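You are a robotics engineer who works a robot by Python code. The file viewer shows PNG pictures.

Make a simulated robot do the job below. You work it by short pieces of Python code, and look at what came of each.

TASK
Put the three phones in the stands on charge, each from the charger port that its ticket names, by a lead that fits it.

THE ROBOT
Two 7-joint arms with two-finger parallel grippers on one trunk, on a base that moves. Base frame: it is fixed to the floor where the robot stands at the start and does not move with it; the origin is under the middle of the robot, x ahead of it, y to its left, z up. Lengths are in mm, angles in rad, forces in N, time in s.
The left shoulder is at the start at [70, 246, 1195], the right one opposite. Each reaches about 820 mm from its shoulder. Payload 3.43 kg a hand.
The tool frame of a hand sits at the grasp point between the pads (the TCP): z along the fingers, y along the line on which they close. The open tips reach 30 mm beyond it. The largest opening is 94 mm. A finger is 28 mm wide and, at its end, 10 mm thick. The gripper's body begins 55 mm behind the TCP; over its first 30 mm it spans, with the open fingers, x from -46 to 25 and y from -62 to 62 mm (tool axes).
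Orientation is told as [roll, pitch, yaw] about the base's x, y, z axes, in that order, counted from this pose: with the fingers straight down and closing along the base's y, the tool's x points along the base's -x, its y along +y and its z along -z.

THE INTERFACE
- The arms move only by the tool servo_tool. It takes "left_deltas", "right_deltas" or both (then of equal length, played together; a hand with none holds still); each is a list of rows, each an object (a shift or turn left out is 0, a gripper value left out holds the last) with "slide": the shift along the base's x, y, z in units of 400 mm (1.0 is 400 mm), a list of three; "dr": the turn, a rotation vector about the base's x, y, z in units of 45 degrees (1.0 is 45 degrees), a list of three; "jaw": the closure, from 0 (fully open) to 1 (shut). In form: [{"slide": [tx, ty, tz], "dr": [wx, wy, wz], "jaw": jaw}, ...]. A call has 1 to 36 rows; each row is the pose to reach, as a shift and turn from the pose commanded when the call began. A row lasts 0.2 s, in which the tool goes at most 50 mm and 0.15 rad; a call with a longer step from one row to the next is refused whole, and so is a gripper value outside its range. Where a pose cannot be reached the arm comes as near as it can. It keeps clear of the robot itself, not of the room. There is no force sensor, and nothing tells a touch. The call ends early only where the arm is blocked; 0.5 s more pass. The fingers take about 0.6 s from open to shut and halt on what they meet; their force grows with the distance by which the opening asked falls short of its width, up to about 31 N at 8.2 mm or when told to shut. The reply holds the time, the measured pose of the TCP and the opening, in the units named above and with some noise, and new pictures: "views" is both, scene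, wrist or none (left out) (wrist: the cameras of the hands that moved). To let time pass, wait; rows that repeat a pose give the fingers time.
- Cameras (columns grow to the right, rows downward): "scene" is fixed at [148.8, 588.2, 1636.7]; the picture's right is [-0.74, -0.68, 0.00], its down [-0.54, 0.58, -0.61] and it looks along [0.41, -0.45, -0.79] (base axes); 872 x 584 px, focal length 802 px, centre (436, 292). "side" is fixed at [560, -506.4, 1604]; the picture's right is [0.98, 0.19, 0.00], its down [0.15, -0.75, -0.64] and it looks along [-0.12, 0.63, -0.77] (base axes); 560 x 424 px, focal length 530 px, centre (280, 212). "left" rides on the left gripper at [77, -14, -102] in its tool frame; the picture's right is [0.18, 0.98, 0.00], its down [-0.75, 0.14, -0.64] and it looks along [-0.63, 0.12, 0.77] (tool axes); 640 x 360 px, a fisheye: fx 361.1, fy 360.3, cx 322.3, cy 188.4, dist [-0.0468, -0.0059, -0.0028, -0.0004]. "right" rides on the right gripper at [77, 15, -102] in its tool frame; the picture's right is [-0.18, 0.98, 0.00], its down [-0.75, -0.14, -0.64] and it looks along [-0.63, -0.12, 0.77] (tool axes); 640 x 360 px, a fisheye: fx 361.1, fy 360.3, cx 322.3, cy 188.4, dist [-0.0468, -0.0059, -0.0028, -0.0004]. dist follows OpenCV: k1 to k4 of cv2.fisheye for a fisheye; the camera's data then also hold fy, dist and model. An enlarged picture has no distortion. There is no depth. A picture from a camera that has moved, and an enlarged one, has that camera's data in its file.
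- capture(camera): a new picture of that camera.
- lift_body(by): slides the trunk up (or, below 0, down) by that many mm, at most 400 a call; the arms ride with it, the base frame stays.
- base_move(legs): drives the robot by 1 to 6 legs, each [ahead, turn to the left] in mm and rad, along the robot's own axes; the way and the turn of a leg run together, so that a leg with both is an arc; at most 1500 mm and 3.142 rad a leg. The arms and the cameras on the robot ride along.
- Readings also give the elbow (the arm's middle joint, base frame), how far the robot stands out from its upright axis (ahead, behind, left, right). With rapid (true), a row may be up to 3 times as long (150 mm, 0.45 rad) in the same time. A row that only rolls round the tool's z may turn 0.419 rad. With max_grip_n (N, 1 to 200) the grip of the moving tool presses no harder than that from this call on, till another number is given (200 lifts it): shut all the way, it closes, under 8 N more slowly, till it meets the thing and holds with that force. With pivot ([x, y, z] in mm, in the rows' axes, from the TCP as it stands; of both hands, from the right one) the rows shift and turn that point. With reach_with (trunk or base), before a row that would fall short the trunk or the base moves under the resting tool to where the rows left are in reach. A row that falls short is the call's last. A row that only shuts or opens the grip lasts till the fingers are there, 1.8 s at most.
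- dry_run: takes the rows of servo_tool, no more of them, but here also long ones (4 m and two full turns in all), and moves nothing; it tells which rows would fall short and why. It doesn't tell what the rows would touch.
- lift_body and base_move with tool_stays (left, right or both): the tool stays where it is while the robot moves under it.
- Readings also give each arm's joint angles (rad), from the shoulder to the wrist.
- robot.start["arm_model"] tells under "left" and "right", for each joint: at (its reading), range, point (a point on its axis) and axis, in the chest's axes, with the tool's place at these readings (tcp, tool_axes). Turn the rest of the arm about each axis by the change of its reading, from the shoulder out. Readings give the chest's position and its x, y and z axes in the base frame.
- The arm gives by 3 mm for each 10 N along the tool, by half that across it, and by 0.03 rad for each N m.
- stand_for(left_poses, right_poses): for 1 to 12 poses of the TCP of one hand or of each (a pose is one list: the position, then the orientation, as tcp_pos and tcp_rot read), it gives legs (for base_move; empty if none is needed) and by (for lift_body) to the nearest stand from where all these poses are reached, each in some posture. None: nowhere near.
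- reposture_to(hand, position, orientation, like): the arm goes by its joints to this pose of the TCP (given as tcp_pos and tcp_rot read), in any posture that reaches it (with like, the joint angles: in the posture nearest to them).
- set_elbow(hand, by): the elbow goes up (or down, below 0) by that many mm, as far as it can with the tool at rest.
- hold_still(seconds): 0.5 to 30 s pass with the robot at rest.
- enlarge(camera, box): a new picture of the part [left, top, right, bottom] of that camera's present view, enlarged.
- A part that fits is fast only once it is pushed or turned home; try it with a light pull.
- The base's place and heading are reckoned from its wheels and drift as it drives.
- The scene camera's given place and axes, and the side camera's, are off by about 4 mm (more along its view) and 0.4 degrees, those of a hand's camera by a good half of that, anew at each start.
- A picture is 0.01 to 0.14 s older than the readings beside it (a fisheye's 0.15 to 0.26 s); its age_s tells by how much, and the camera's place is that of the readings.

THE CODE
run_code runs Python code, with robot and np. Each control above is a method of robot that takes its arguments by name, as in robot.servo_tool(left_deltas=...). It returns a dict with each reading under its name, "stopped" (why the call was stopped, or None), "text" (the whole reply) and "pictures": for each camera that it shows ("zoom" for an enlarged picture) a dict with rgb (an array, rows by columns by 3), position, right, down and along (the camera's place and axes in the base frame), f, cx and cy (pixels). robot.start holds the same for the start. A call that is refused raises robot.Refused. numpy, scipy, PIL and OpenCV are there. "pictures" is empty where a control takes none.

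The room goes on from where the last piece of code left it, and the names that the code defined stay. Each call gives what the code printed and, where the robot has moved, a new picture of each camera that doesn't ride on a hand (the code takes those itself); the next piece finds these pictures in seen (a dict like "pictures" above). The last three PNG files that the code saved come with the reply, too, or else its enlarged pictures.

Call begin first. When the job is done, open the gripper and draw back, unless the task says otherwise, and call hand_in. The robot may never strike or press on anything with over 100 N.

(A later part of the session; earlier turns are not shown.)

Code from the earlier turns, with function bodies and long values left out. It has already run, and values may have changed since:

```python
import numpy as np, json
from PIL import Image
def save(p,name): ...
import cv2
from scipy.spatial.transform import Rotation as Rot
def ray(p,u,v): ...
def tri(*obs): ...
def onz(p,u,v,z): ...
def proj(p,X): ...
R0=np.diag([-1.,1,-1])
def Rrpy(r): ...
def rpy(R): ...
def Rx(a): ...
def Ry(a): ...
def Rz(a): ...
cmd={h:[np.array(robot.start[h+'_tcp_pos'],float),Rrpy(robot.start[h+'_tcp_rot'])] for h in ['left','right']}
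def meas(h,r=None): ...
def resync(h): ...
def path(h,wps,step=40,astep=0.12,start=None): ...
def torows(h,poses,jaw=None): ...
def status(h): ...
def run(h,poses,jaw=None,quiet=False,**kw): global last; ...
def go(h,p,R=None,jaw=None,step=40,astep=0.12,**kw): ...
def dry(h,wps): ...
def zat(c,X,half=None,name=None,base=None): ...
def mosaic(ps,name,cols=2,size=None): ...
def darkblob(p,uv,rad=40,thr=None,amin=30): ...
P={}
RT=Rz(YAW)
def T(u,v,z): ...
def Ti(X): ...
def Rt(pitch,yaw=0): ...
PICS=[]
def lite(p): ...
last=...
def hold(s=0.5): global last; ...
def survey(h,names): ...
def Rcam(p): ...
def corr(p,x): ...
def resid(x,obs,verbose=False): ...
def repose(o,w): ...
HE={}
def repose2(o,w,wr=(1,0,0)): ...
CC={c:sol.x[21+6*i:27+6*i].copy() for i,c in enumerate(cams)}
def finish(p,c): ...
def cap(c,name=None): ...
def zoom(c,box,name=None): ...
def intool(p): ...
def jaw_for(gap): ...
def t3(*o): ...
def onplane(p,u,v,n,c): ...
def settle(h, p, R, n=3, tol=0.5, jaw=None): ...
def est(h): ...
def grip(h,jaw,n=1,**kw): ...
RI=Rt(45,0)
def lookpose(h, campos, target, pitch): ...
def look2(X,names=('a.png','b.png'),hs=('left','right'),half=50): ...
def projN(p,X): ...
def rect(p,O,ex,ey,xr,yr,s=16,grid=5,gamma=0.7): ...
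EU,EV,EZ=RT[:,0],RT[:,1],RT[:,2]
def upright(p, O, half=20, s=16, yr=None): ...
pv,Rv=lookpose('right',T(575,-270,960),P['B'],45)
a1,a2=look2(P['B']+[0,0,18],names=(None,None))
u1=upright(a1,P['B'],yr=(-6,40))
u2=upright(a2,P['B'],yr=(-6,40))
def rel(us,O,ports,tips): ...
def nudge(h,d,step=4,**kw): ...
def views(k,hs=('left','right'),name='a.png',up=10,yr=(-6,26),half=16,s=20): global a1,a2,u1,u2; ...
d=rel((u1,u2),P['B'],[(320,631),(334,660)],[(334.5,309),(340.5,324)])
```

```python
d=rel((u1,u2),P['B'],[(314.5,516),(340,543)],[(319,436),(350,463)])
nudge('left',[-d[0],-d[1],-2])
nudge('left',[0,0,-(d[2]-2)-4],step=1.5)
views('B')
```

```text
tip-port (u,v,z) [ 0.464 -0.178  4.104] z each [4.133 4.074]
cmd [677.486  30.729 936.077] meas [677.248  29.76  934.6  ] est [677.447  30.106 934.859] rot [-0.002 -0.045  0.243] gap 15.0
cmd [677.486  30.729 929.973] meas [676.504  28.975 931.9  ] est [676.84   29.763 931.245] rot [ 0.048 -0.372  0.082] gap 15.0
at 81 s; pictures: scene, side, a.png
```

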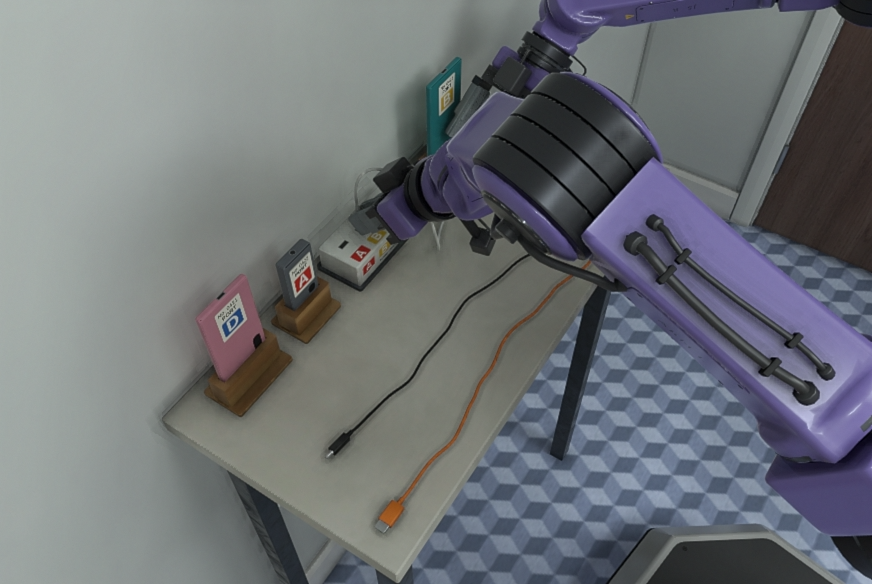

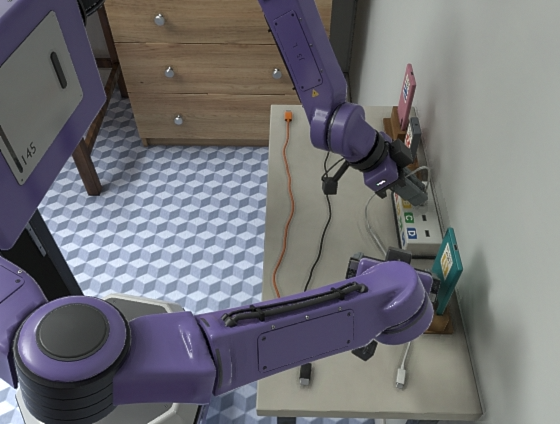

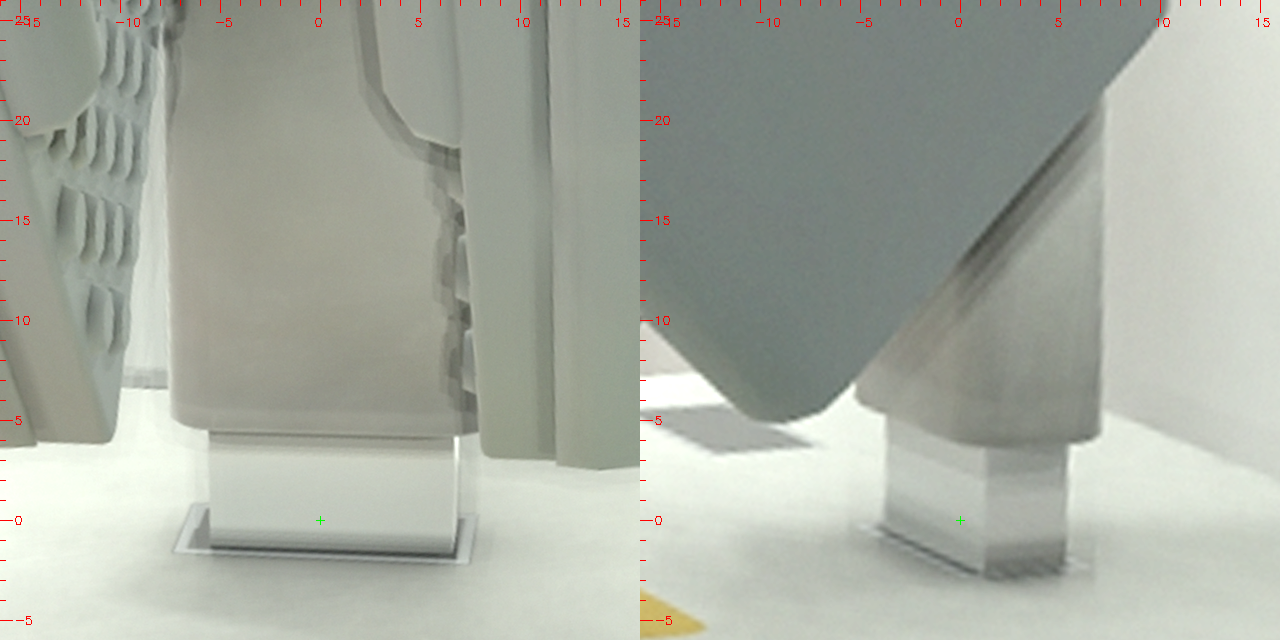

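```python
nudge('left',[0.2,0.2,-3],step=1)
nudge('left',[0.2,0,-3],step=1)
views('B')
```

```text
cmd [677.686  30.929 926.973] meas [677.418  30.746 930.8  ] est [677.141  30.552 930.056] rot [-0.015 -0.65   0.076] gap 15.0
cmd [677.886  30.929 923.973] meas [676.511  30.192 929.   ] est [676.574  30.256 928.95 ] rot [ 0.034 -0.944  0.124] gap 15.0
at 84 s; pictures: scene, side, a.png
```

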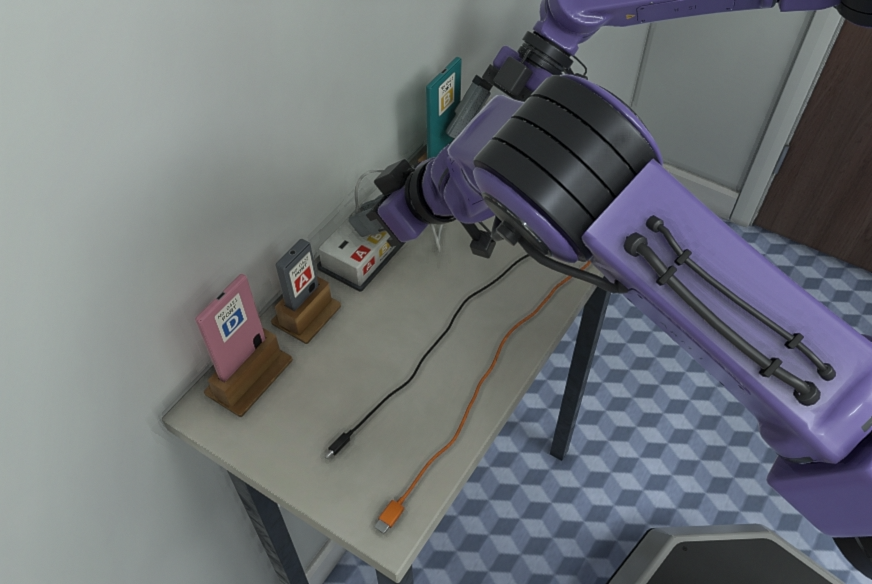

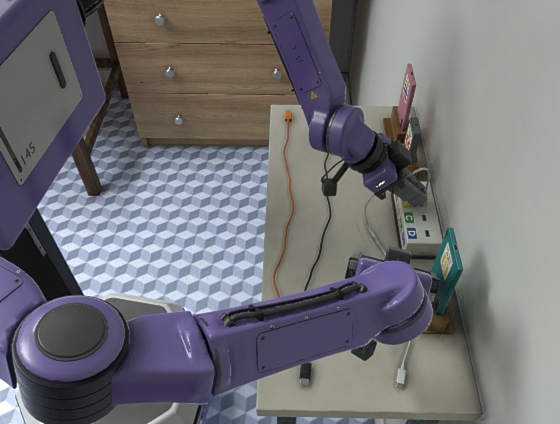

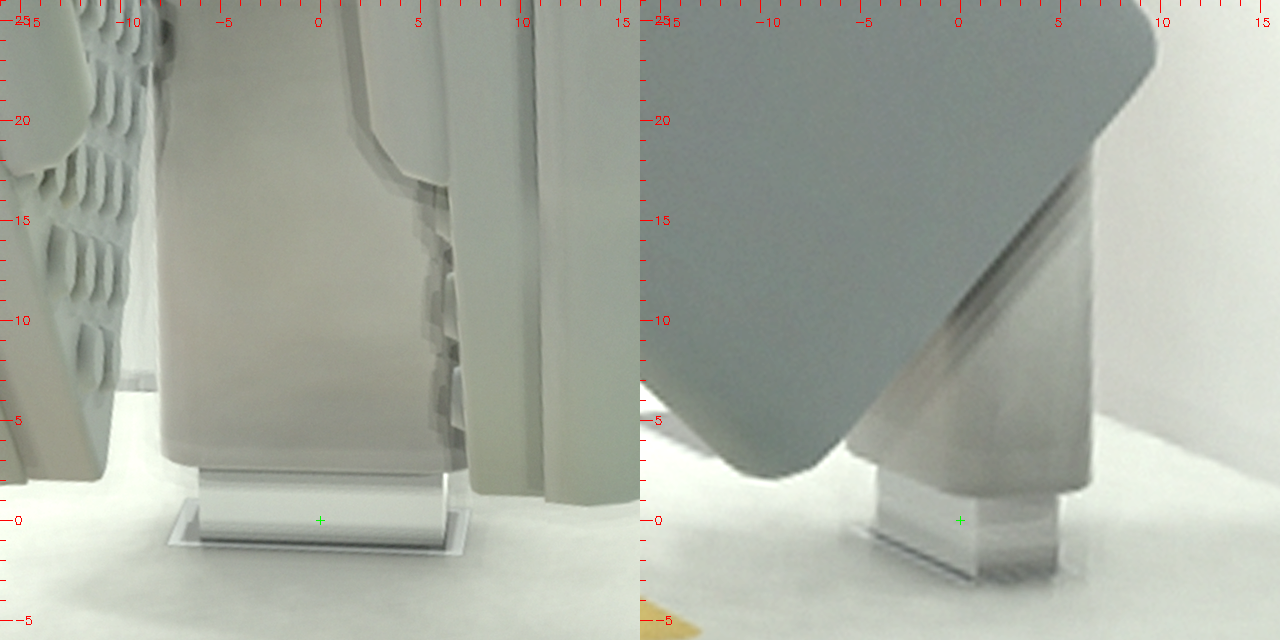

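```python
nudge('left',[0.8,0,-2],step=1)
nudge('left',[0.2,0,-2],step=1)
views('B')
```

```text
cmd [678.686  30.929 921.973] meas [676.891  30.634 927.6  ] est [677.063  30.445 928.032] rot [-0.051 -0.923  0.121] gap 15.0
cmd [678.886  30.929 919.973] meas [676.514  30.8   924.   ] est [676.727  31.167 924.683] rot [-0.011 -0.633  0.051] gap 15.0
at 87 s; pictures: scene, side, a.png
```

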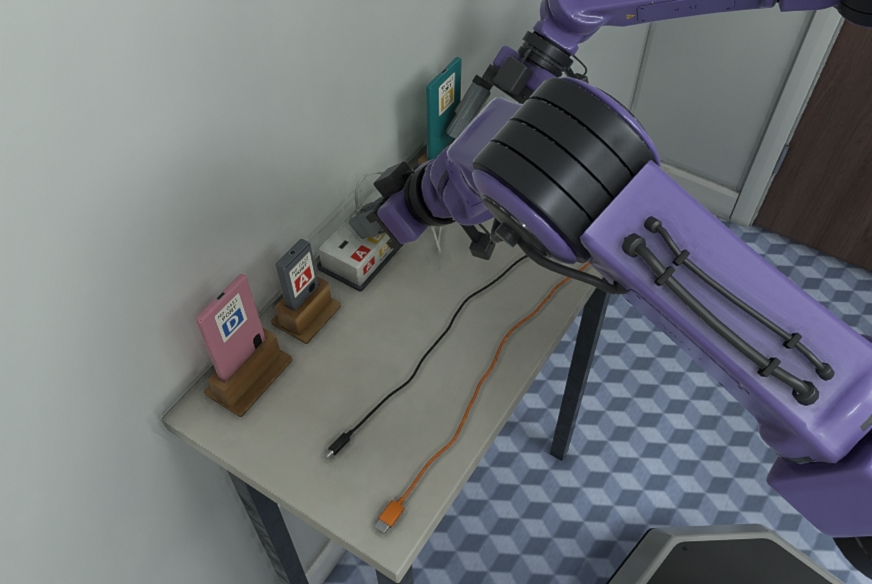

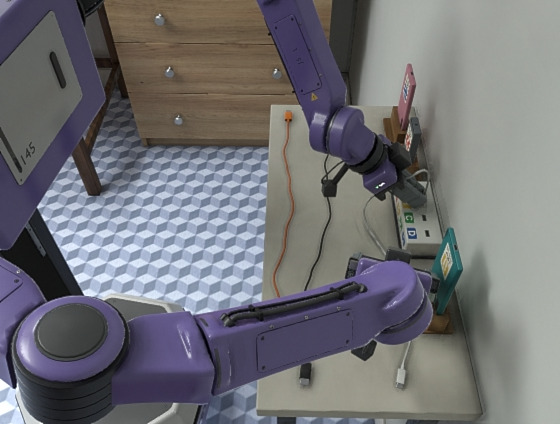

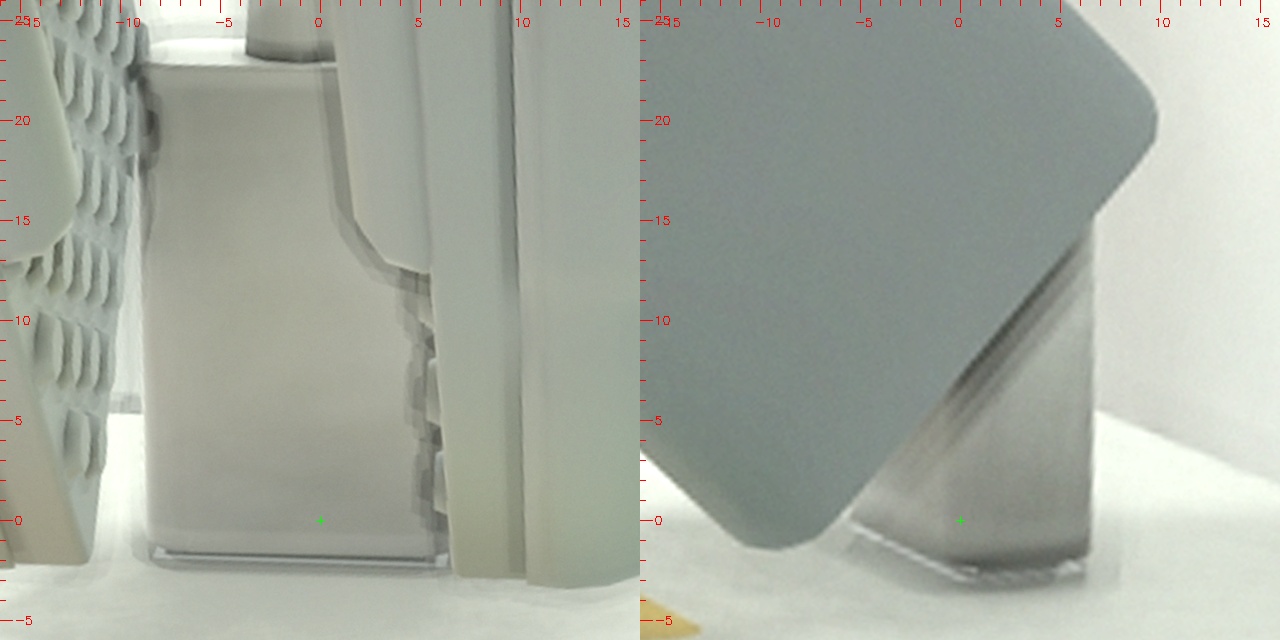

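```python
nudge('left',[0.3,0,-2.5],step=1)
views('B',name='a.png',yr=(-6,10))
nudge('left',[0.2,0,-1.5],step=1)
views('B',name='b.png',yr=(-6,10))
```

```text
cmd [679.186  30.929 917.473] meas [677.71   30.086 923.4  ] est [677.771  30.187 923.466] rot [ 0.103 -0.978  0.172] gap 15.0
cmd [679.386  30.929 915.973] meas [678.006  30.035 923.2  ] est [677.754  30.384 923.81 ] rot [ 0.111 -1.081  0.265] gap 15.0
at 89 s; pictures: scene, side, a.png, b.png
```

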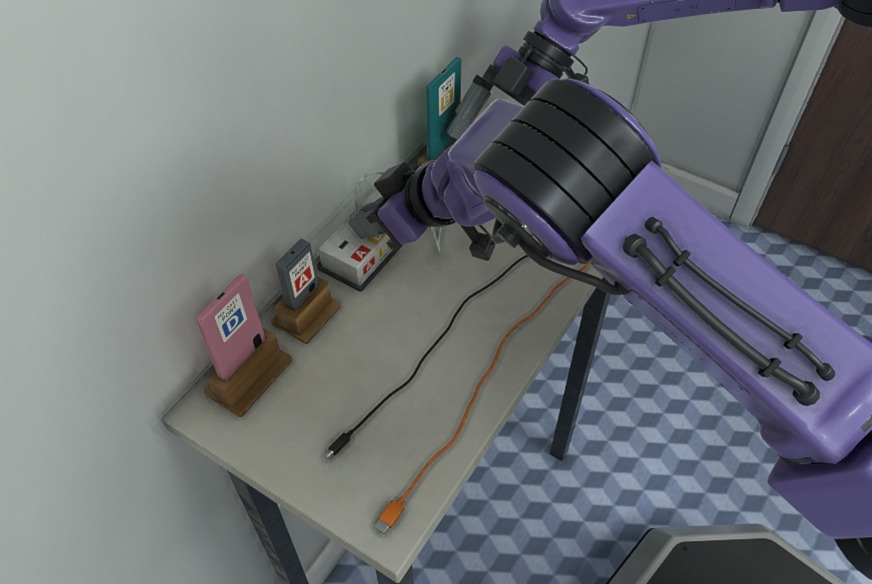

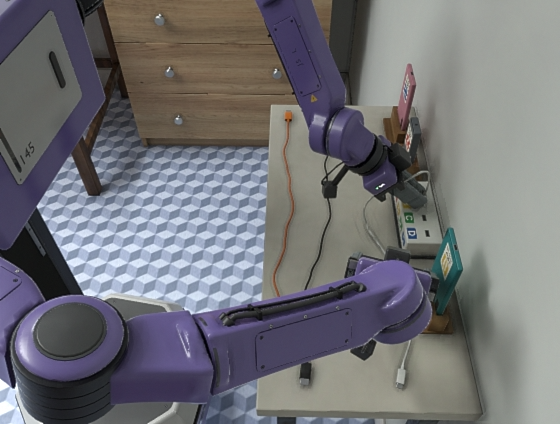

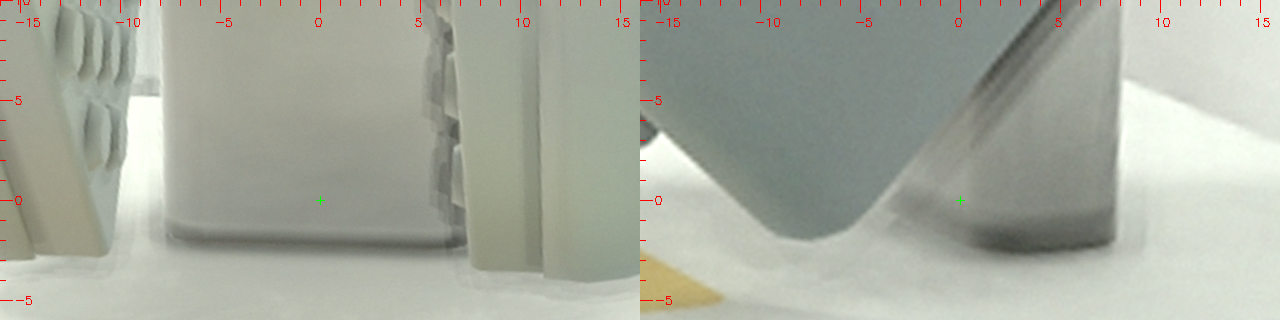

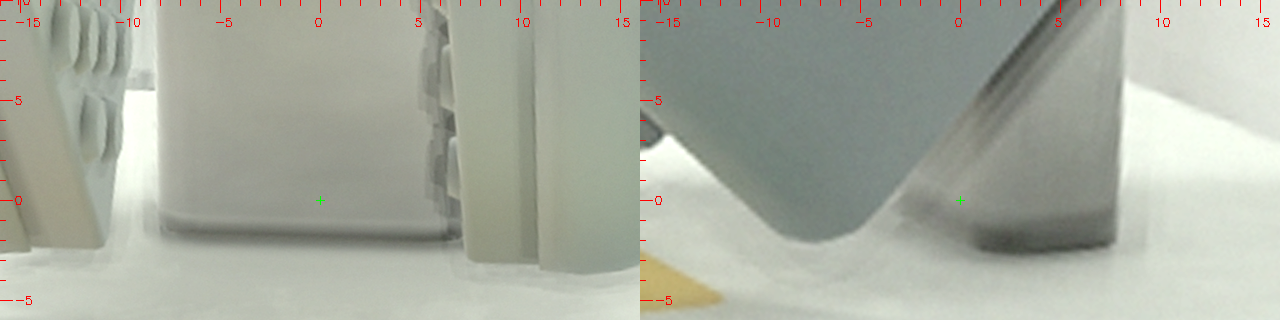

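```python
go('left',T(677.6,30.6,923.8),step=2);hold()
nudge('left',[0,0,1.5],step=1)
views('B',name='a.png',yr=(-6,10))
nudge('left',[0,0,-1.8],step=1)
grip('left',jaw_for(28),n=3)
go('left',T(650,33,940),step=8)
go('left',T(600,60,1000),step=20);hold()
views('B',name='b.png',yr=(-6,30),half=20,s=16)
```

```text
left t 90.1 pos [662.7 143.8 923.9] err [ 0.196 -1.687  0.1  ] roterr [ 0.154 -0.415  0.136] gap 15.0 q [ 2.03   0.122  0.48   1.522 -1.902 -0.728  2.201] elbow [341.4, 267.1, 1290.0]
cmd [677.6  30.6 925.3] meas [677.275  28.741 924.2  ] est [678.16   29.011 924.313] rot [0.068 0.004 0.225] gap 15.0
cmd [677.6  30.6 923.5] meas [677.061  28.676 924.1  ] est [677.701  29.249 923.23 ] rot [ 0.061 -0.385  0.196] gap 15.0
left t 93.7 pos [661.5 144.5 922.7] err [-1.004 -0.987 -0.8  ] roterr [-0.194  0.164  0.237] gap 28.0 q [ 2.03   0.124  0.48   1.518 -1.89  -0.719  2.187] elbow [342.5, 268.6, 1291.8]
left t 95.3 pos [635.9 144.3 940. ] err [1.002 1.145 0.   ] roterr [-0.234  0.157  0.196] gap 28.0 q [ 2.115  0.161  0.497  1.667 -1.911 -0.782  2.262] elbow [329.5, 279.7, 1314.0]
left t 96.7 pos [580.9 161.2 998.5] err [-0.132 -0.05  -1.5  ] roterr [-0.203 -0.013  0.196] gap 28.1 q [ 2.372  0.262  0.482  1.963 -1.873 -0.827  2.288] elbow [284.6, 305.5, 1375.6]
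at 97 s; pictures: scene, side, a.png, b.png
```

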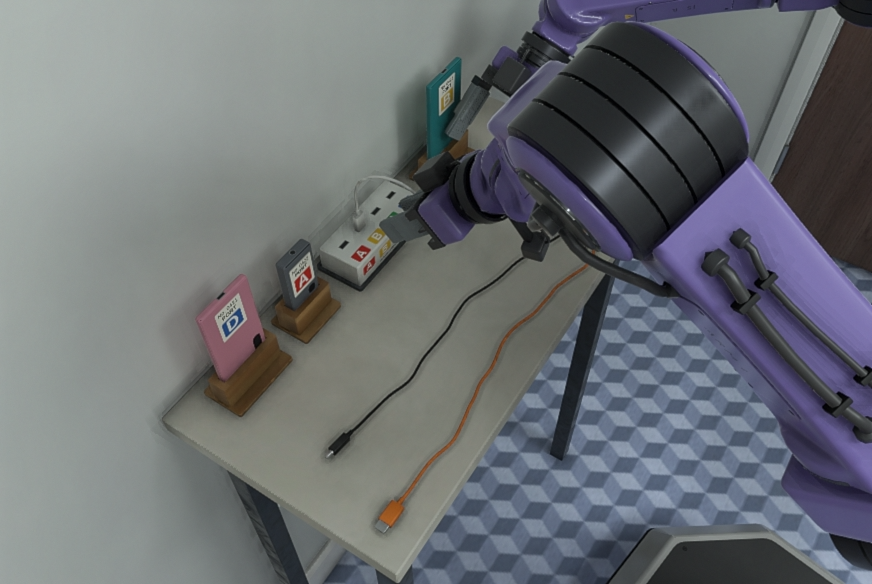

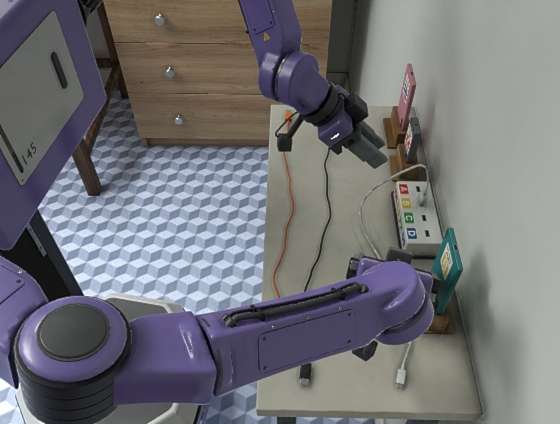

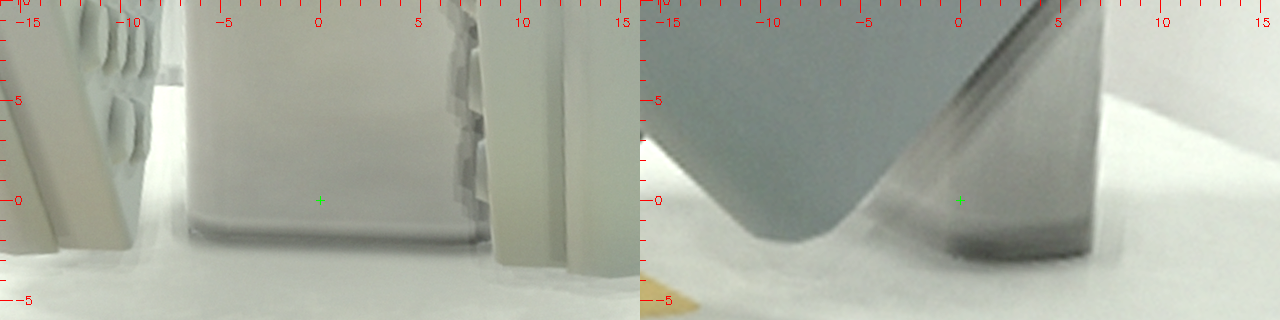

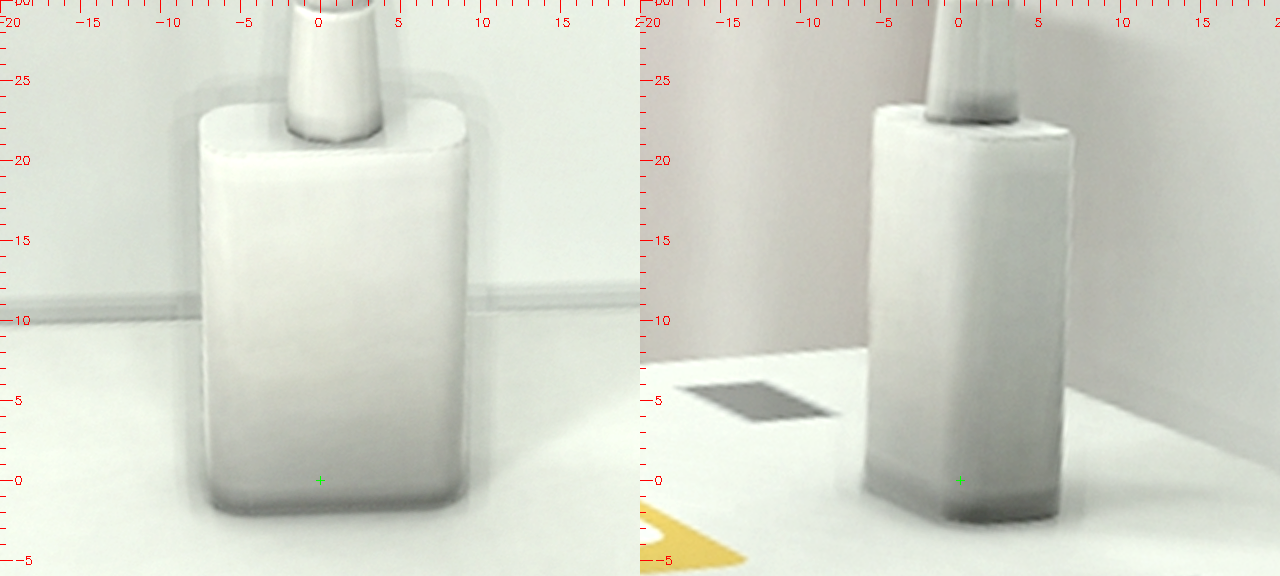

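```python
ims=[rect(corr(PICS[i],CC[c]),P[k],-EV,EU,(-10,10),(-7,7),s=25) for i,c,k in [(15,'left','pink'),(21,'right','teal'),(12,'left','grey')]]
mosaic(ims,'a.png',cols=3)
go('left',T(560,150,1060),Rt(20,-10))
go('right',T(600,-190,1010),step=20)
dry('right',[(T(570,-225,1000),Rt(0,80)),(T(560,-230,990),Rt(-45,90))])
run('right',path('right',[(T(570,-225,1010),Rt(0,80)),(T(560,-230,990),Rt(-45,90))],step=30))
hold()
b=cap('right','b.png')
```

```text
left t 98.5 pos [ 525.5  243.4 1056.7] err [-0.797  0.271 -3.3  ] roterr [-0.054 -0.111 -0.163] gap 28.1 q [ 2.613  0.679  0.449  1.979 -0.97  -0.965  1.112] elbow [212.4, 419.0, 1374.0]
right t 100.1 pos [ 623.5  -84.3 1008.7] err [-0.085  0.802 -1.3  ] roterr [0.044 0.077 0.12 ] gap 93.8 q [ 1.627  0.609  1.347  1.248 -0.463 -1.107 -0.82 ] elbow [323.0, -387.5, 1196.1]
every row is in reach
right t 103.4 pos [ 592.2 -132.1  991.3] err [ 1.223 -0.774  1.3  ] roterr [ 0.106 -0.146 -0.115] gap 93.8 q [ 1.929 -0.063  0.75   1.127 -0.747 -1.958 -0.127] elbow [346.2, -207.9, 1269.7]
at 104 s; pictures: scene, side, a.png, b.png
```

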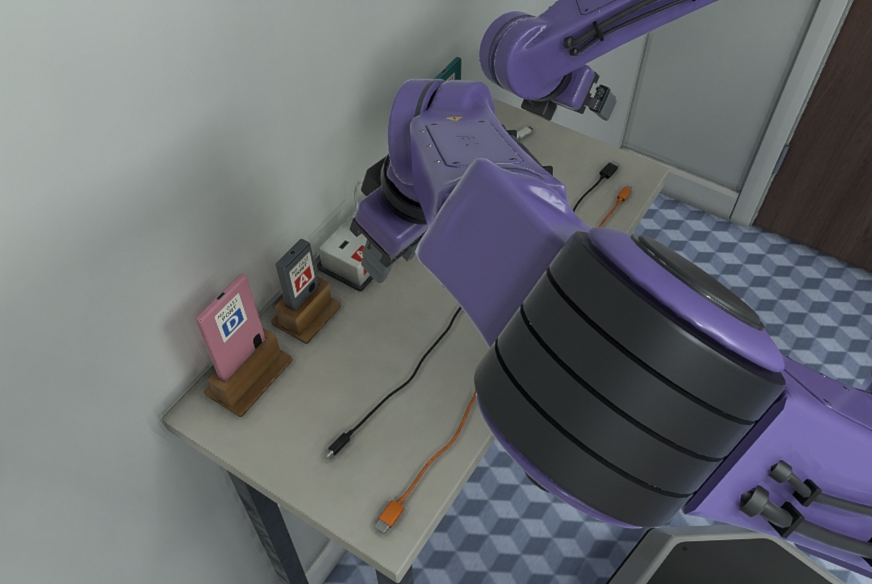

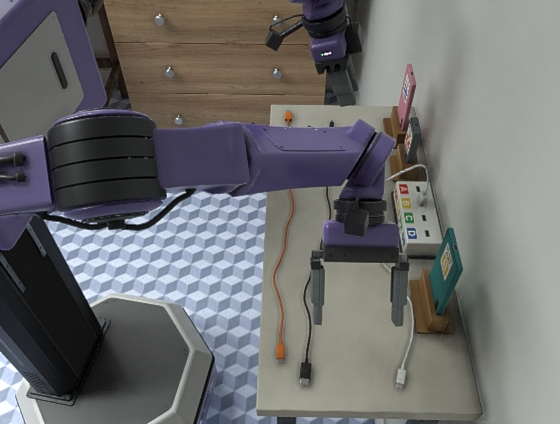

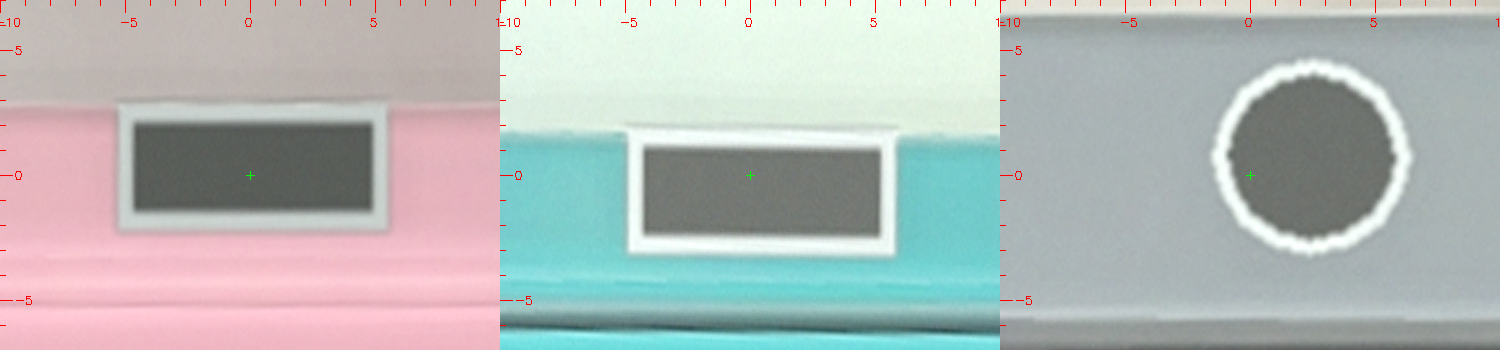

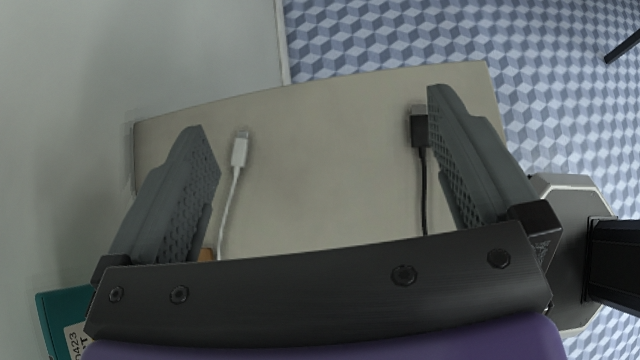

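```python
Xw=onz(b,240,152,855);print(Ti(Xw))
c1=zat('right',Xw,base=b)
def top(p,X,z=None,half=22,s=14): 
    O=np.array(X,float)
    if z is not None: O[2]=z
    print('origin',Ti(O))
    return rect(p,O,-EV,EU,(-half,half),(-half,half),s=s)
Xw=T(*np.round(Ti(Xw)))
i1=top(c1,Xw,z=855)
go('right',T(480,-225,990),step=30);hold()
c2=zat('right',T(457,-241,855));i2=top(c2,T(457,-241,855))
c3=zat('right',T(495,-271,855));i3=top(c3,T(495,-271,855))
mosaic([i1,i2,i3],'a.png',cols=3)
go('right',T(400,-280,1130),Rt(0,30),step=35)
go('left',T(470,60,1130),Rt(-15,-10));hold()
cap('left','b.png')
zoom('side',[330,140,480,400],'c.png');
```

```text
[ 635.532 -277.894  855.   ]
origin [ 636. -278.  855.]
right t 105.1 pos [ 511.3 -140.2  989.3] err [ 0.007 -0.184 -0.7  ] roterr [ 0.077 -0.316  0.104] gap 93.8 q [ 2.108  0.021  0.74   1.562 -0.726 -1.88   0.073] elbow [330.7, -232.1, 1316.8]
origin [ 457. -241.  855.]
origin [ 495. -271.  855.]
right t 108.2 pos [ 441.8 -207.7 1128.8] err [-0.022  0.13  -1.2  ] roterr [ 0.323 -0.029  0.021] gap 93.8 q [ 2.676  0.731  0.672  1.97  -0.407 -1.578  0.557] elbow [190.8, -427.3, 1382.1]
left t 110.0 pos [ 453.2  139.5 1129.6] err [ 0.271  0.377 -0.4  ] roterr [-0.168 -0.274 -0.272] gap 28.1 q [ 2.545  0.379  0.672  1.684  0.016 -1.714  1.187] elbow [244.5, 336.2, 1403.4]
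at 111 s; pictures: scene, side, a.png, b.png, c.png
```

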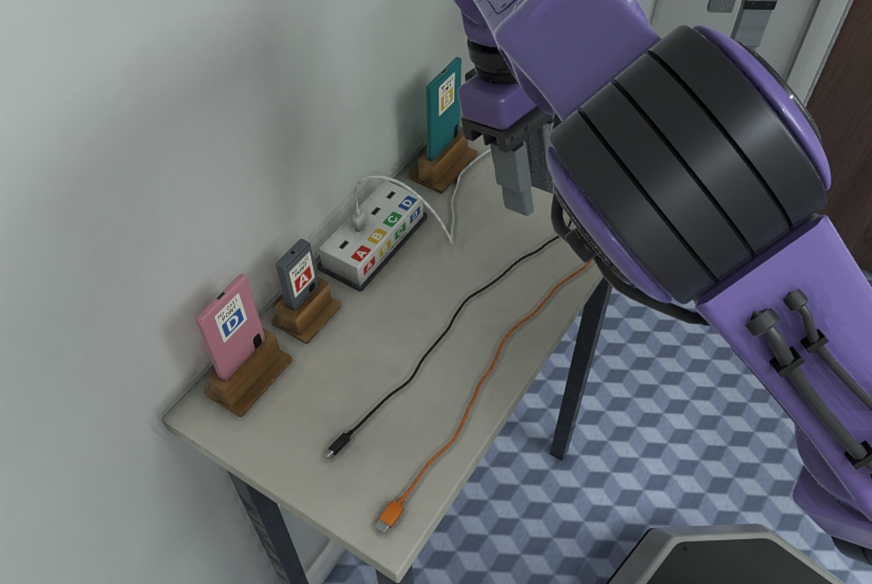

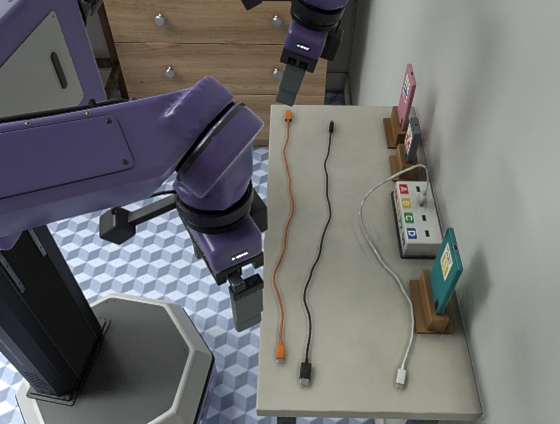

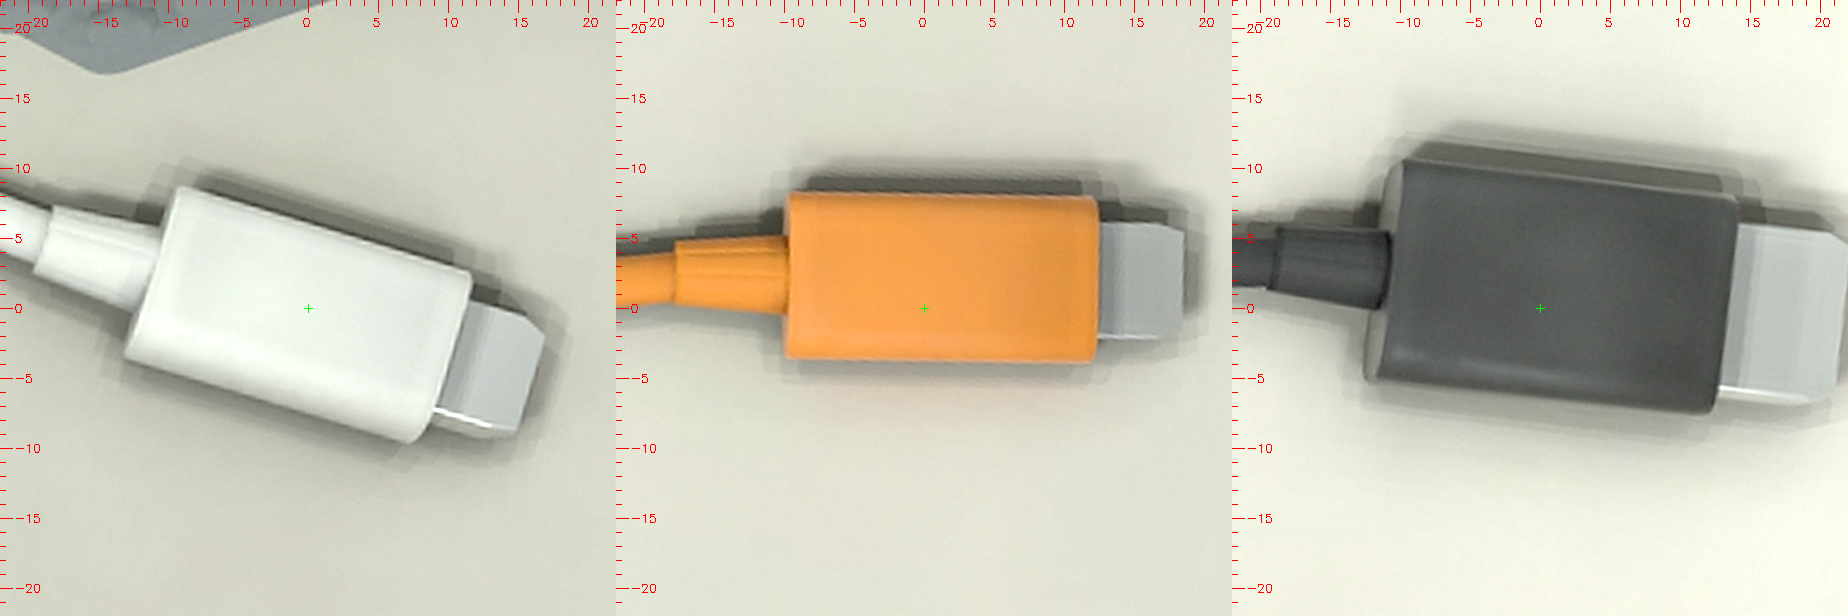

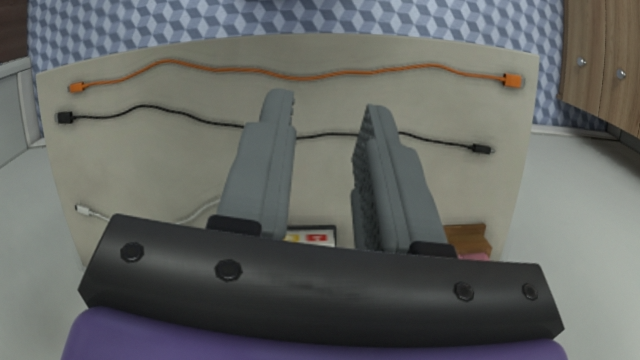

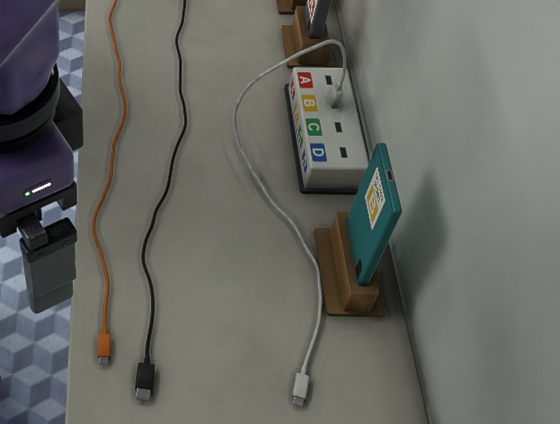

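```python
def gpose(F,psi,s,z):
    t=np.array([np.cos(np.radians(psi)),np.sin(np.radians(psi))])
    q=np.array(F)-s*t;yaw=(psi-180+180)%360-180
    return T(q[0],q[1],z),Rt(-45,yaw)
go('right',T(320,-420,1150),Rt(0,30))
pg,RG=gpose((495.3,-284.2),-95.7,34,882)
dry('left',[(T(490,-80,1080),Rt(-20,45)),(pg+[0,0,100],RG),(pg,RG),(pg+[0,0,100],RG),(T(560,-80,1040),Rt(0,60)),(T(620,50,1020),Rt(30,25)),(T(650,64,990),RI),(T(678,64,925),RI)])
```

```text
right t 112.1 pos [ 389.  -360.5 1150.4] err [ 2.181 -1.096  0.4  ] roterr [0.249 0.059 0.021] gap 93.8 q [ 2.815  1.396  0.724  2.066 -0.379 -2.304  0.78 ] elbow [112.0, -527.8, 1246.2]
every row is in reach
at 112 s; pictures: scene, side
```

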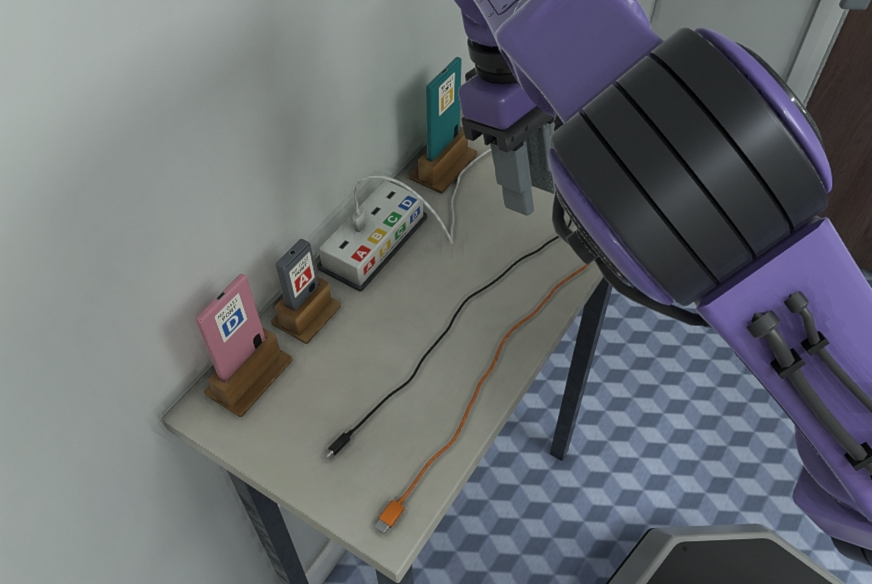

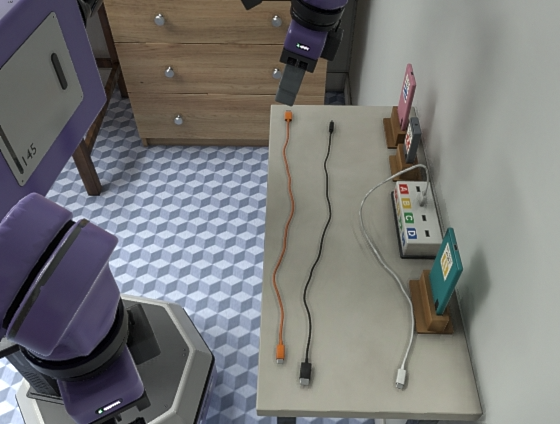

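```python
run('left',path('left',[(T(490,-80,1080),Rt(-20,45)),(pg+[0,0,80],RG)],step=30),jaw=jaw_for(30))
go('left',pg+[0,0,22],RG,step=12);hold()
def tooltop(h,z,name='a.png',half=24,s=16):
    # metric top view in the grasp frame: origin below the TCP, picture-up = ahead along the plug
    pe,Re=est(h);t=Re[:,0]+Re[:,2];t[2]=0;t/=np.linalg.norm(t);side=np.cross(t,EZ)
    O=np.array([pe[0],pe[1],z]);p=zat(h,O+22*t,half=70)
    pe=p['tool'][0];O=np.array([pe[0],pe[1],z])
    im=rect(p,O,side,t,(-half,half),(-5,50),s=s);Image.fromarray(im).save(name)
    print('tool',Ti(pe),'psi',np.degrees(np.arctan2(Ti(t)[1],Ti(t)[0])),'px: x=(c/%g-%g), y=50-r/%g'%(s,half,s))
    return O,side,t
fr=tooltop('left',857.5)
```

```text
left t 115.9 pos [ 531.3 -163.1  959.8] err [-2.715 -1.265 -2.2  ] roterr [ 0.194  0.014 -0.078] gap 30.1 q [ 1.972 -0.141  0.696  1.278  0.436 -0.513  1.84 ] elbow [339.6, 188.4, 1278.7]
left t 117.5 pos [ 533.6 -164.5  902.9] err [-0.415 -2.665 -1.1  ] roterr [-0.026 -0.124 -0.128] gap 30.1 q [ 1.812 -0.164  0.679  1.18   0.417 -0.476  1.751] elbow [348.7, 180.7, 1231.7]
tool [ 498.133 -251.741  902.487] psi -95.82793057672298 px: x=(c/16-24), y=50-r/16
at 118 s; pictures: scene, side, a.png
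```

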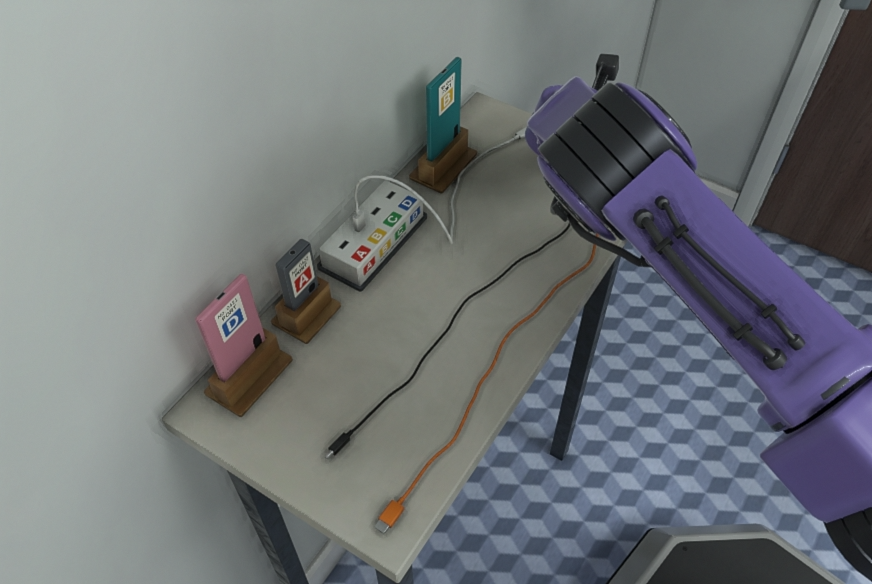

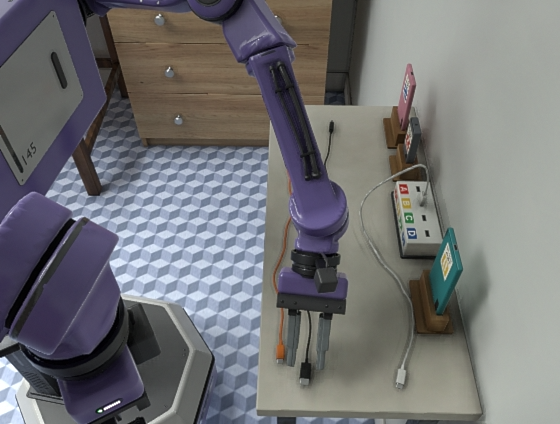

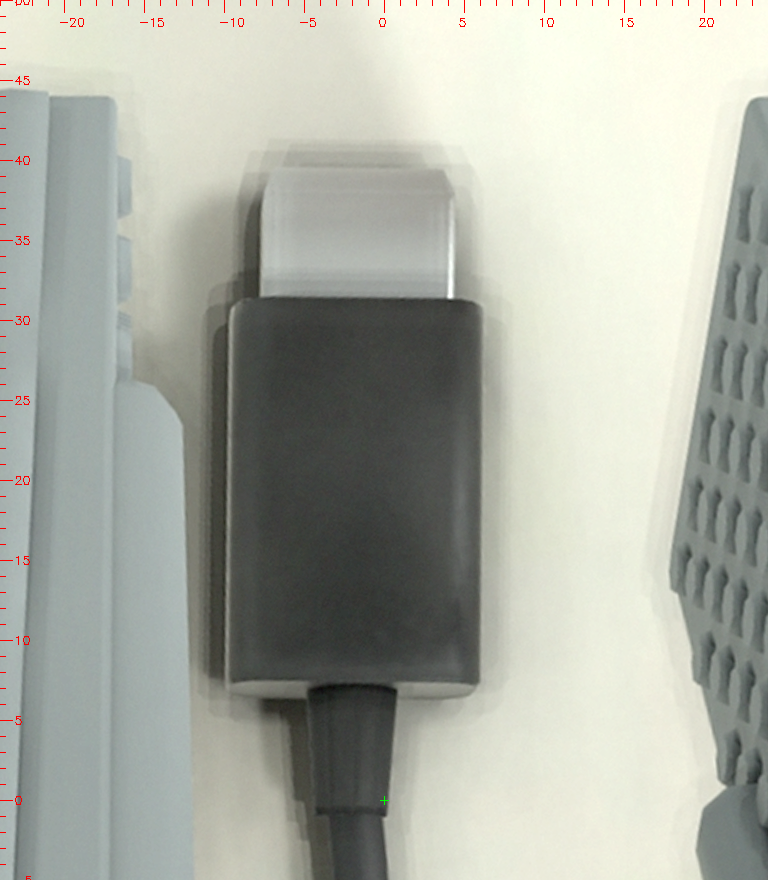

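```python
def descend(h,zs_,xy=None):
    for z in zs_:
        p=cmd[h][0].copy();p[2]=z
        go(h,p,step=5,quiet=True);hold()
        pe,Re=est(h);print(z,'meas',Ti(meas(h)[0]),'est',Ti(pe),np.degrees(Rot.from_matrix(Re@cmd[h][1].T).as_rotvec()))
O,side,t=fr
go('left',cmd['left'][0]-1.9*side-3.6*t,step=5)
descend('left',[892,886,884,883,882,881])
fr=tooltop('left',857.5)
```

```text
left t 118.6 pos [ 534.8 -159.7  902.4] err [-0.861 -1.588 -1.6  ] roterr [-0.026 -0.124 -0.128] gap 30.1 q [ 1.813 -0.152  0.681  1.187  0.417 -0.476  1.744] elbow [352.3, 181.0, 1236.5]
892 meas [ 501.373 -248.769  892.9  ] est [ 500.751 -248.528  891.636] [ 0.036 -0.157 -0.138]
886 meas [ 500.816 -248.469  885.8  ] est [ 500.487 -248.346  885.808] [-0.015 -0.137 -0.129]
884 meas [ 501.142 -248.932  882.6  ] est [ 500.231 -248.299  882.846] [ 0.009 -0.155 -0.127]
883 meas [ 500.598 -249.142  882.5  ] est [ 499.93  -247.686  882.005] [ 0.01  -0.109 -0.127]
882 meas [ 499.722 -247.164  881.6  ] est [ 499.355 -247.412  881.516] [-0.008 -0.09  -0.187]
881 meas [ 500.365 -246.971  881.5  ] est [ 500.455 -247.378  881.43 ] [-0.097 -0.011 -0.167]
tool [ 500.455 -247.378  881.43 ] psi -95.86728137756877 px: x=(c/16-24), y=50-r/16
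at 126 s; pictures: scene, side, a.png
```

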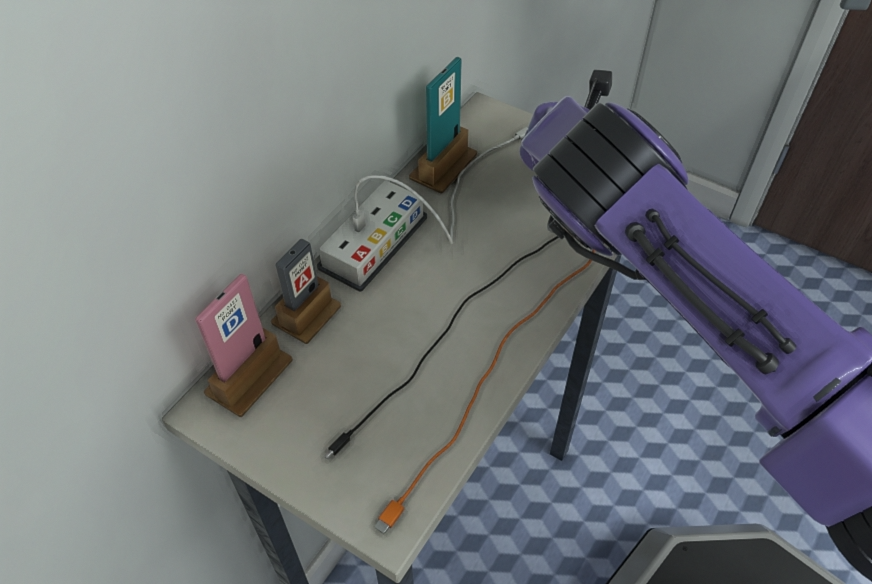

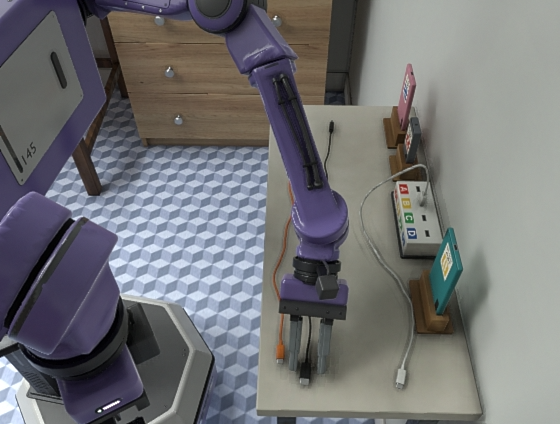

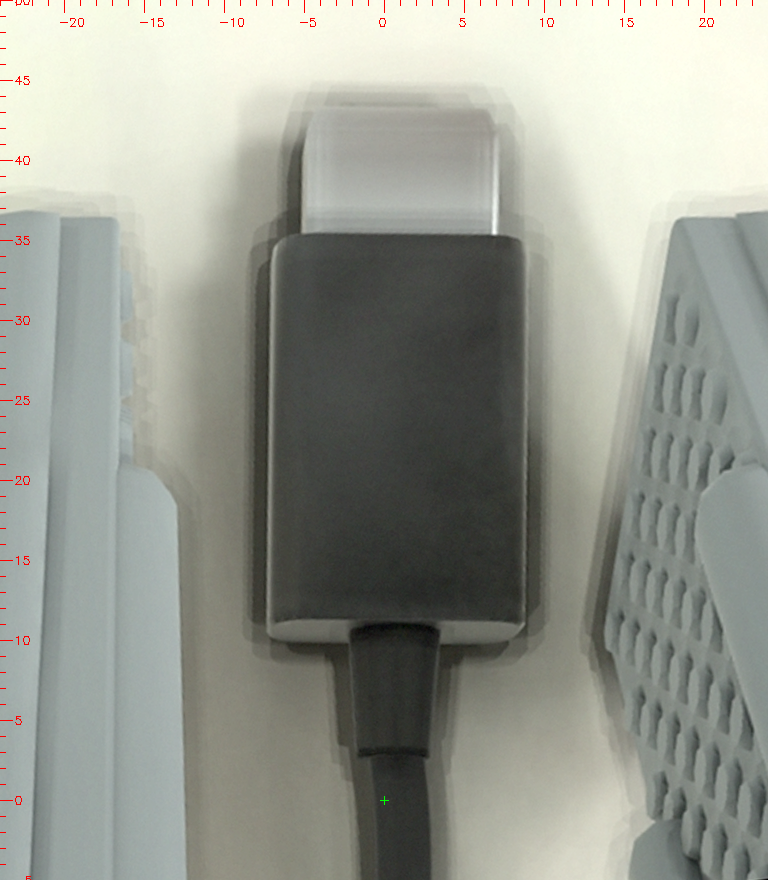

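```python
O,side,t=fr
p=cmd['left'][0]+0.7*side+0.6*t;p[2]=882.6
go('left',p,quiet=True);hold()
grip('left',jaw_for(21),quiet=True)
grip('left',1.0,n=4);hold()
tooltop('left',857.5,'a.png')
go('left',cmd['left'][0]+T(3,15,40),step=10);hold()
zoom('left',[262,55,382,175],'b.png');
```

```text
left t 128.4 pos [ 534.8 -160.6  882.1] err [-0.204 -1.841 -0.5  ] roterr [-0.029 -0.083 -0.226] gap 14.9 q [ 1.752 -0.164  0.674  1.143  0.412 -0.468  1.714] elbow [353.0, 181.6, 1215.7]
tool [ 498.775 -248.701  881.289] psi -95.89814155054007 px: x=(c/16-24), y=50-r/16
left t 130.3 pos [ 534.8 -142.5  921.2] err [-0.607  0.967 -1.4  ] roterr [-0.029 -0.083 -0.226] gap 14.9 q [ 1.869 -0.091  0.703  1.265  0.37  -0.478  1.775] elbow [350.9, 202.2, 1249.7]
at 131 s; pictures: scene, side, a.png, b.png
```

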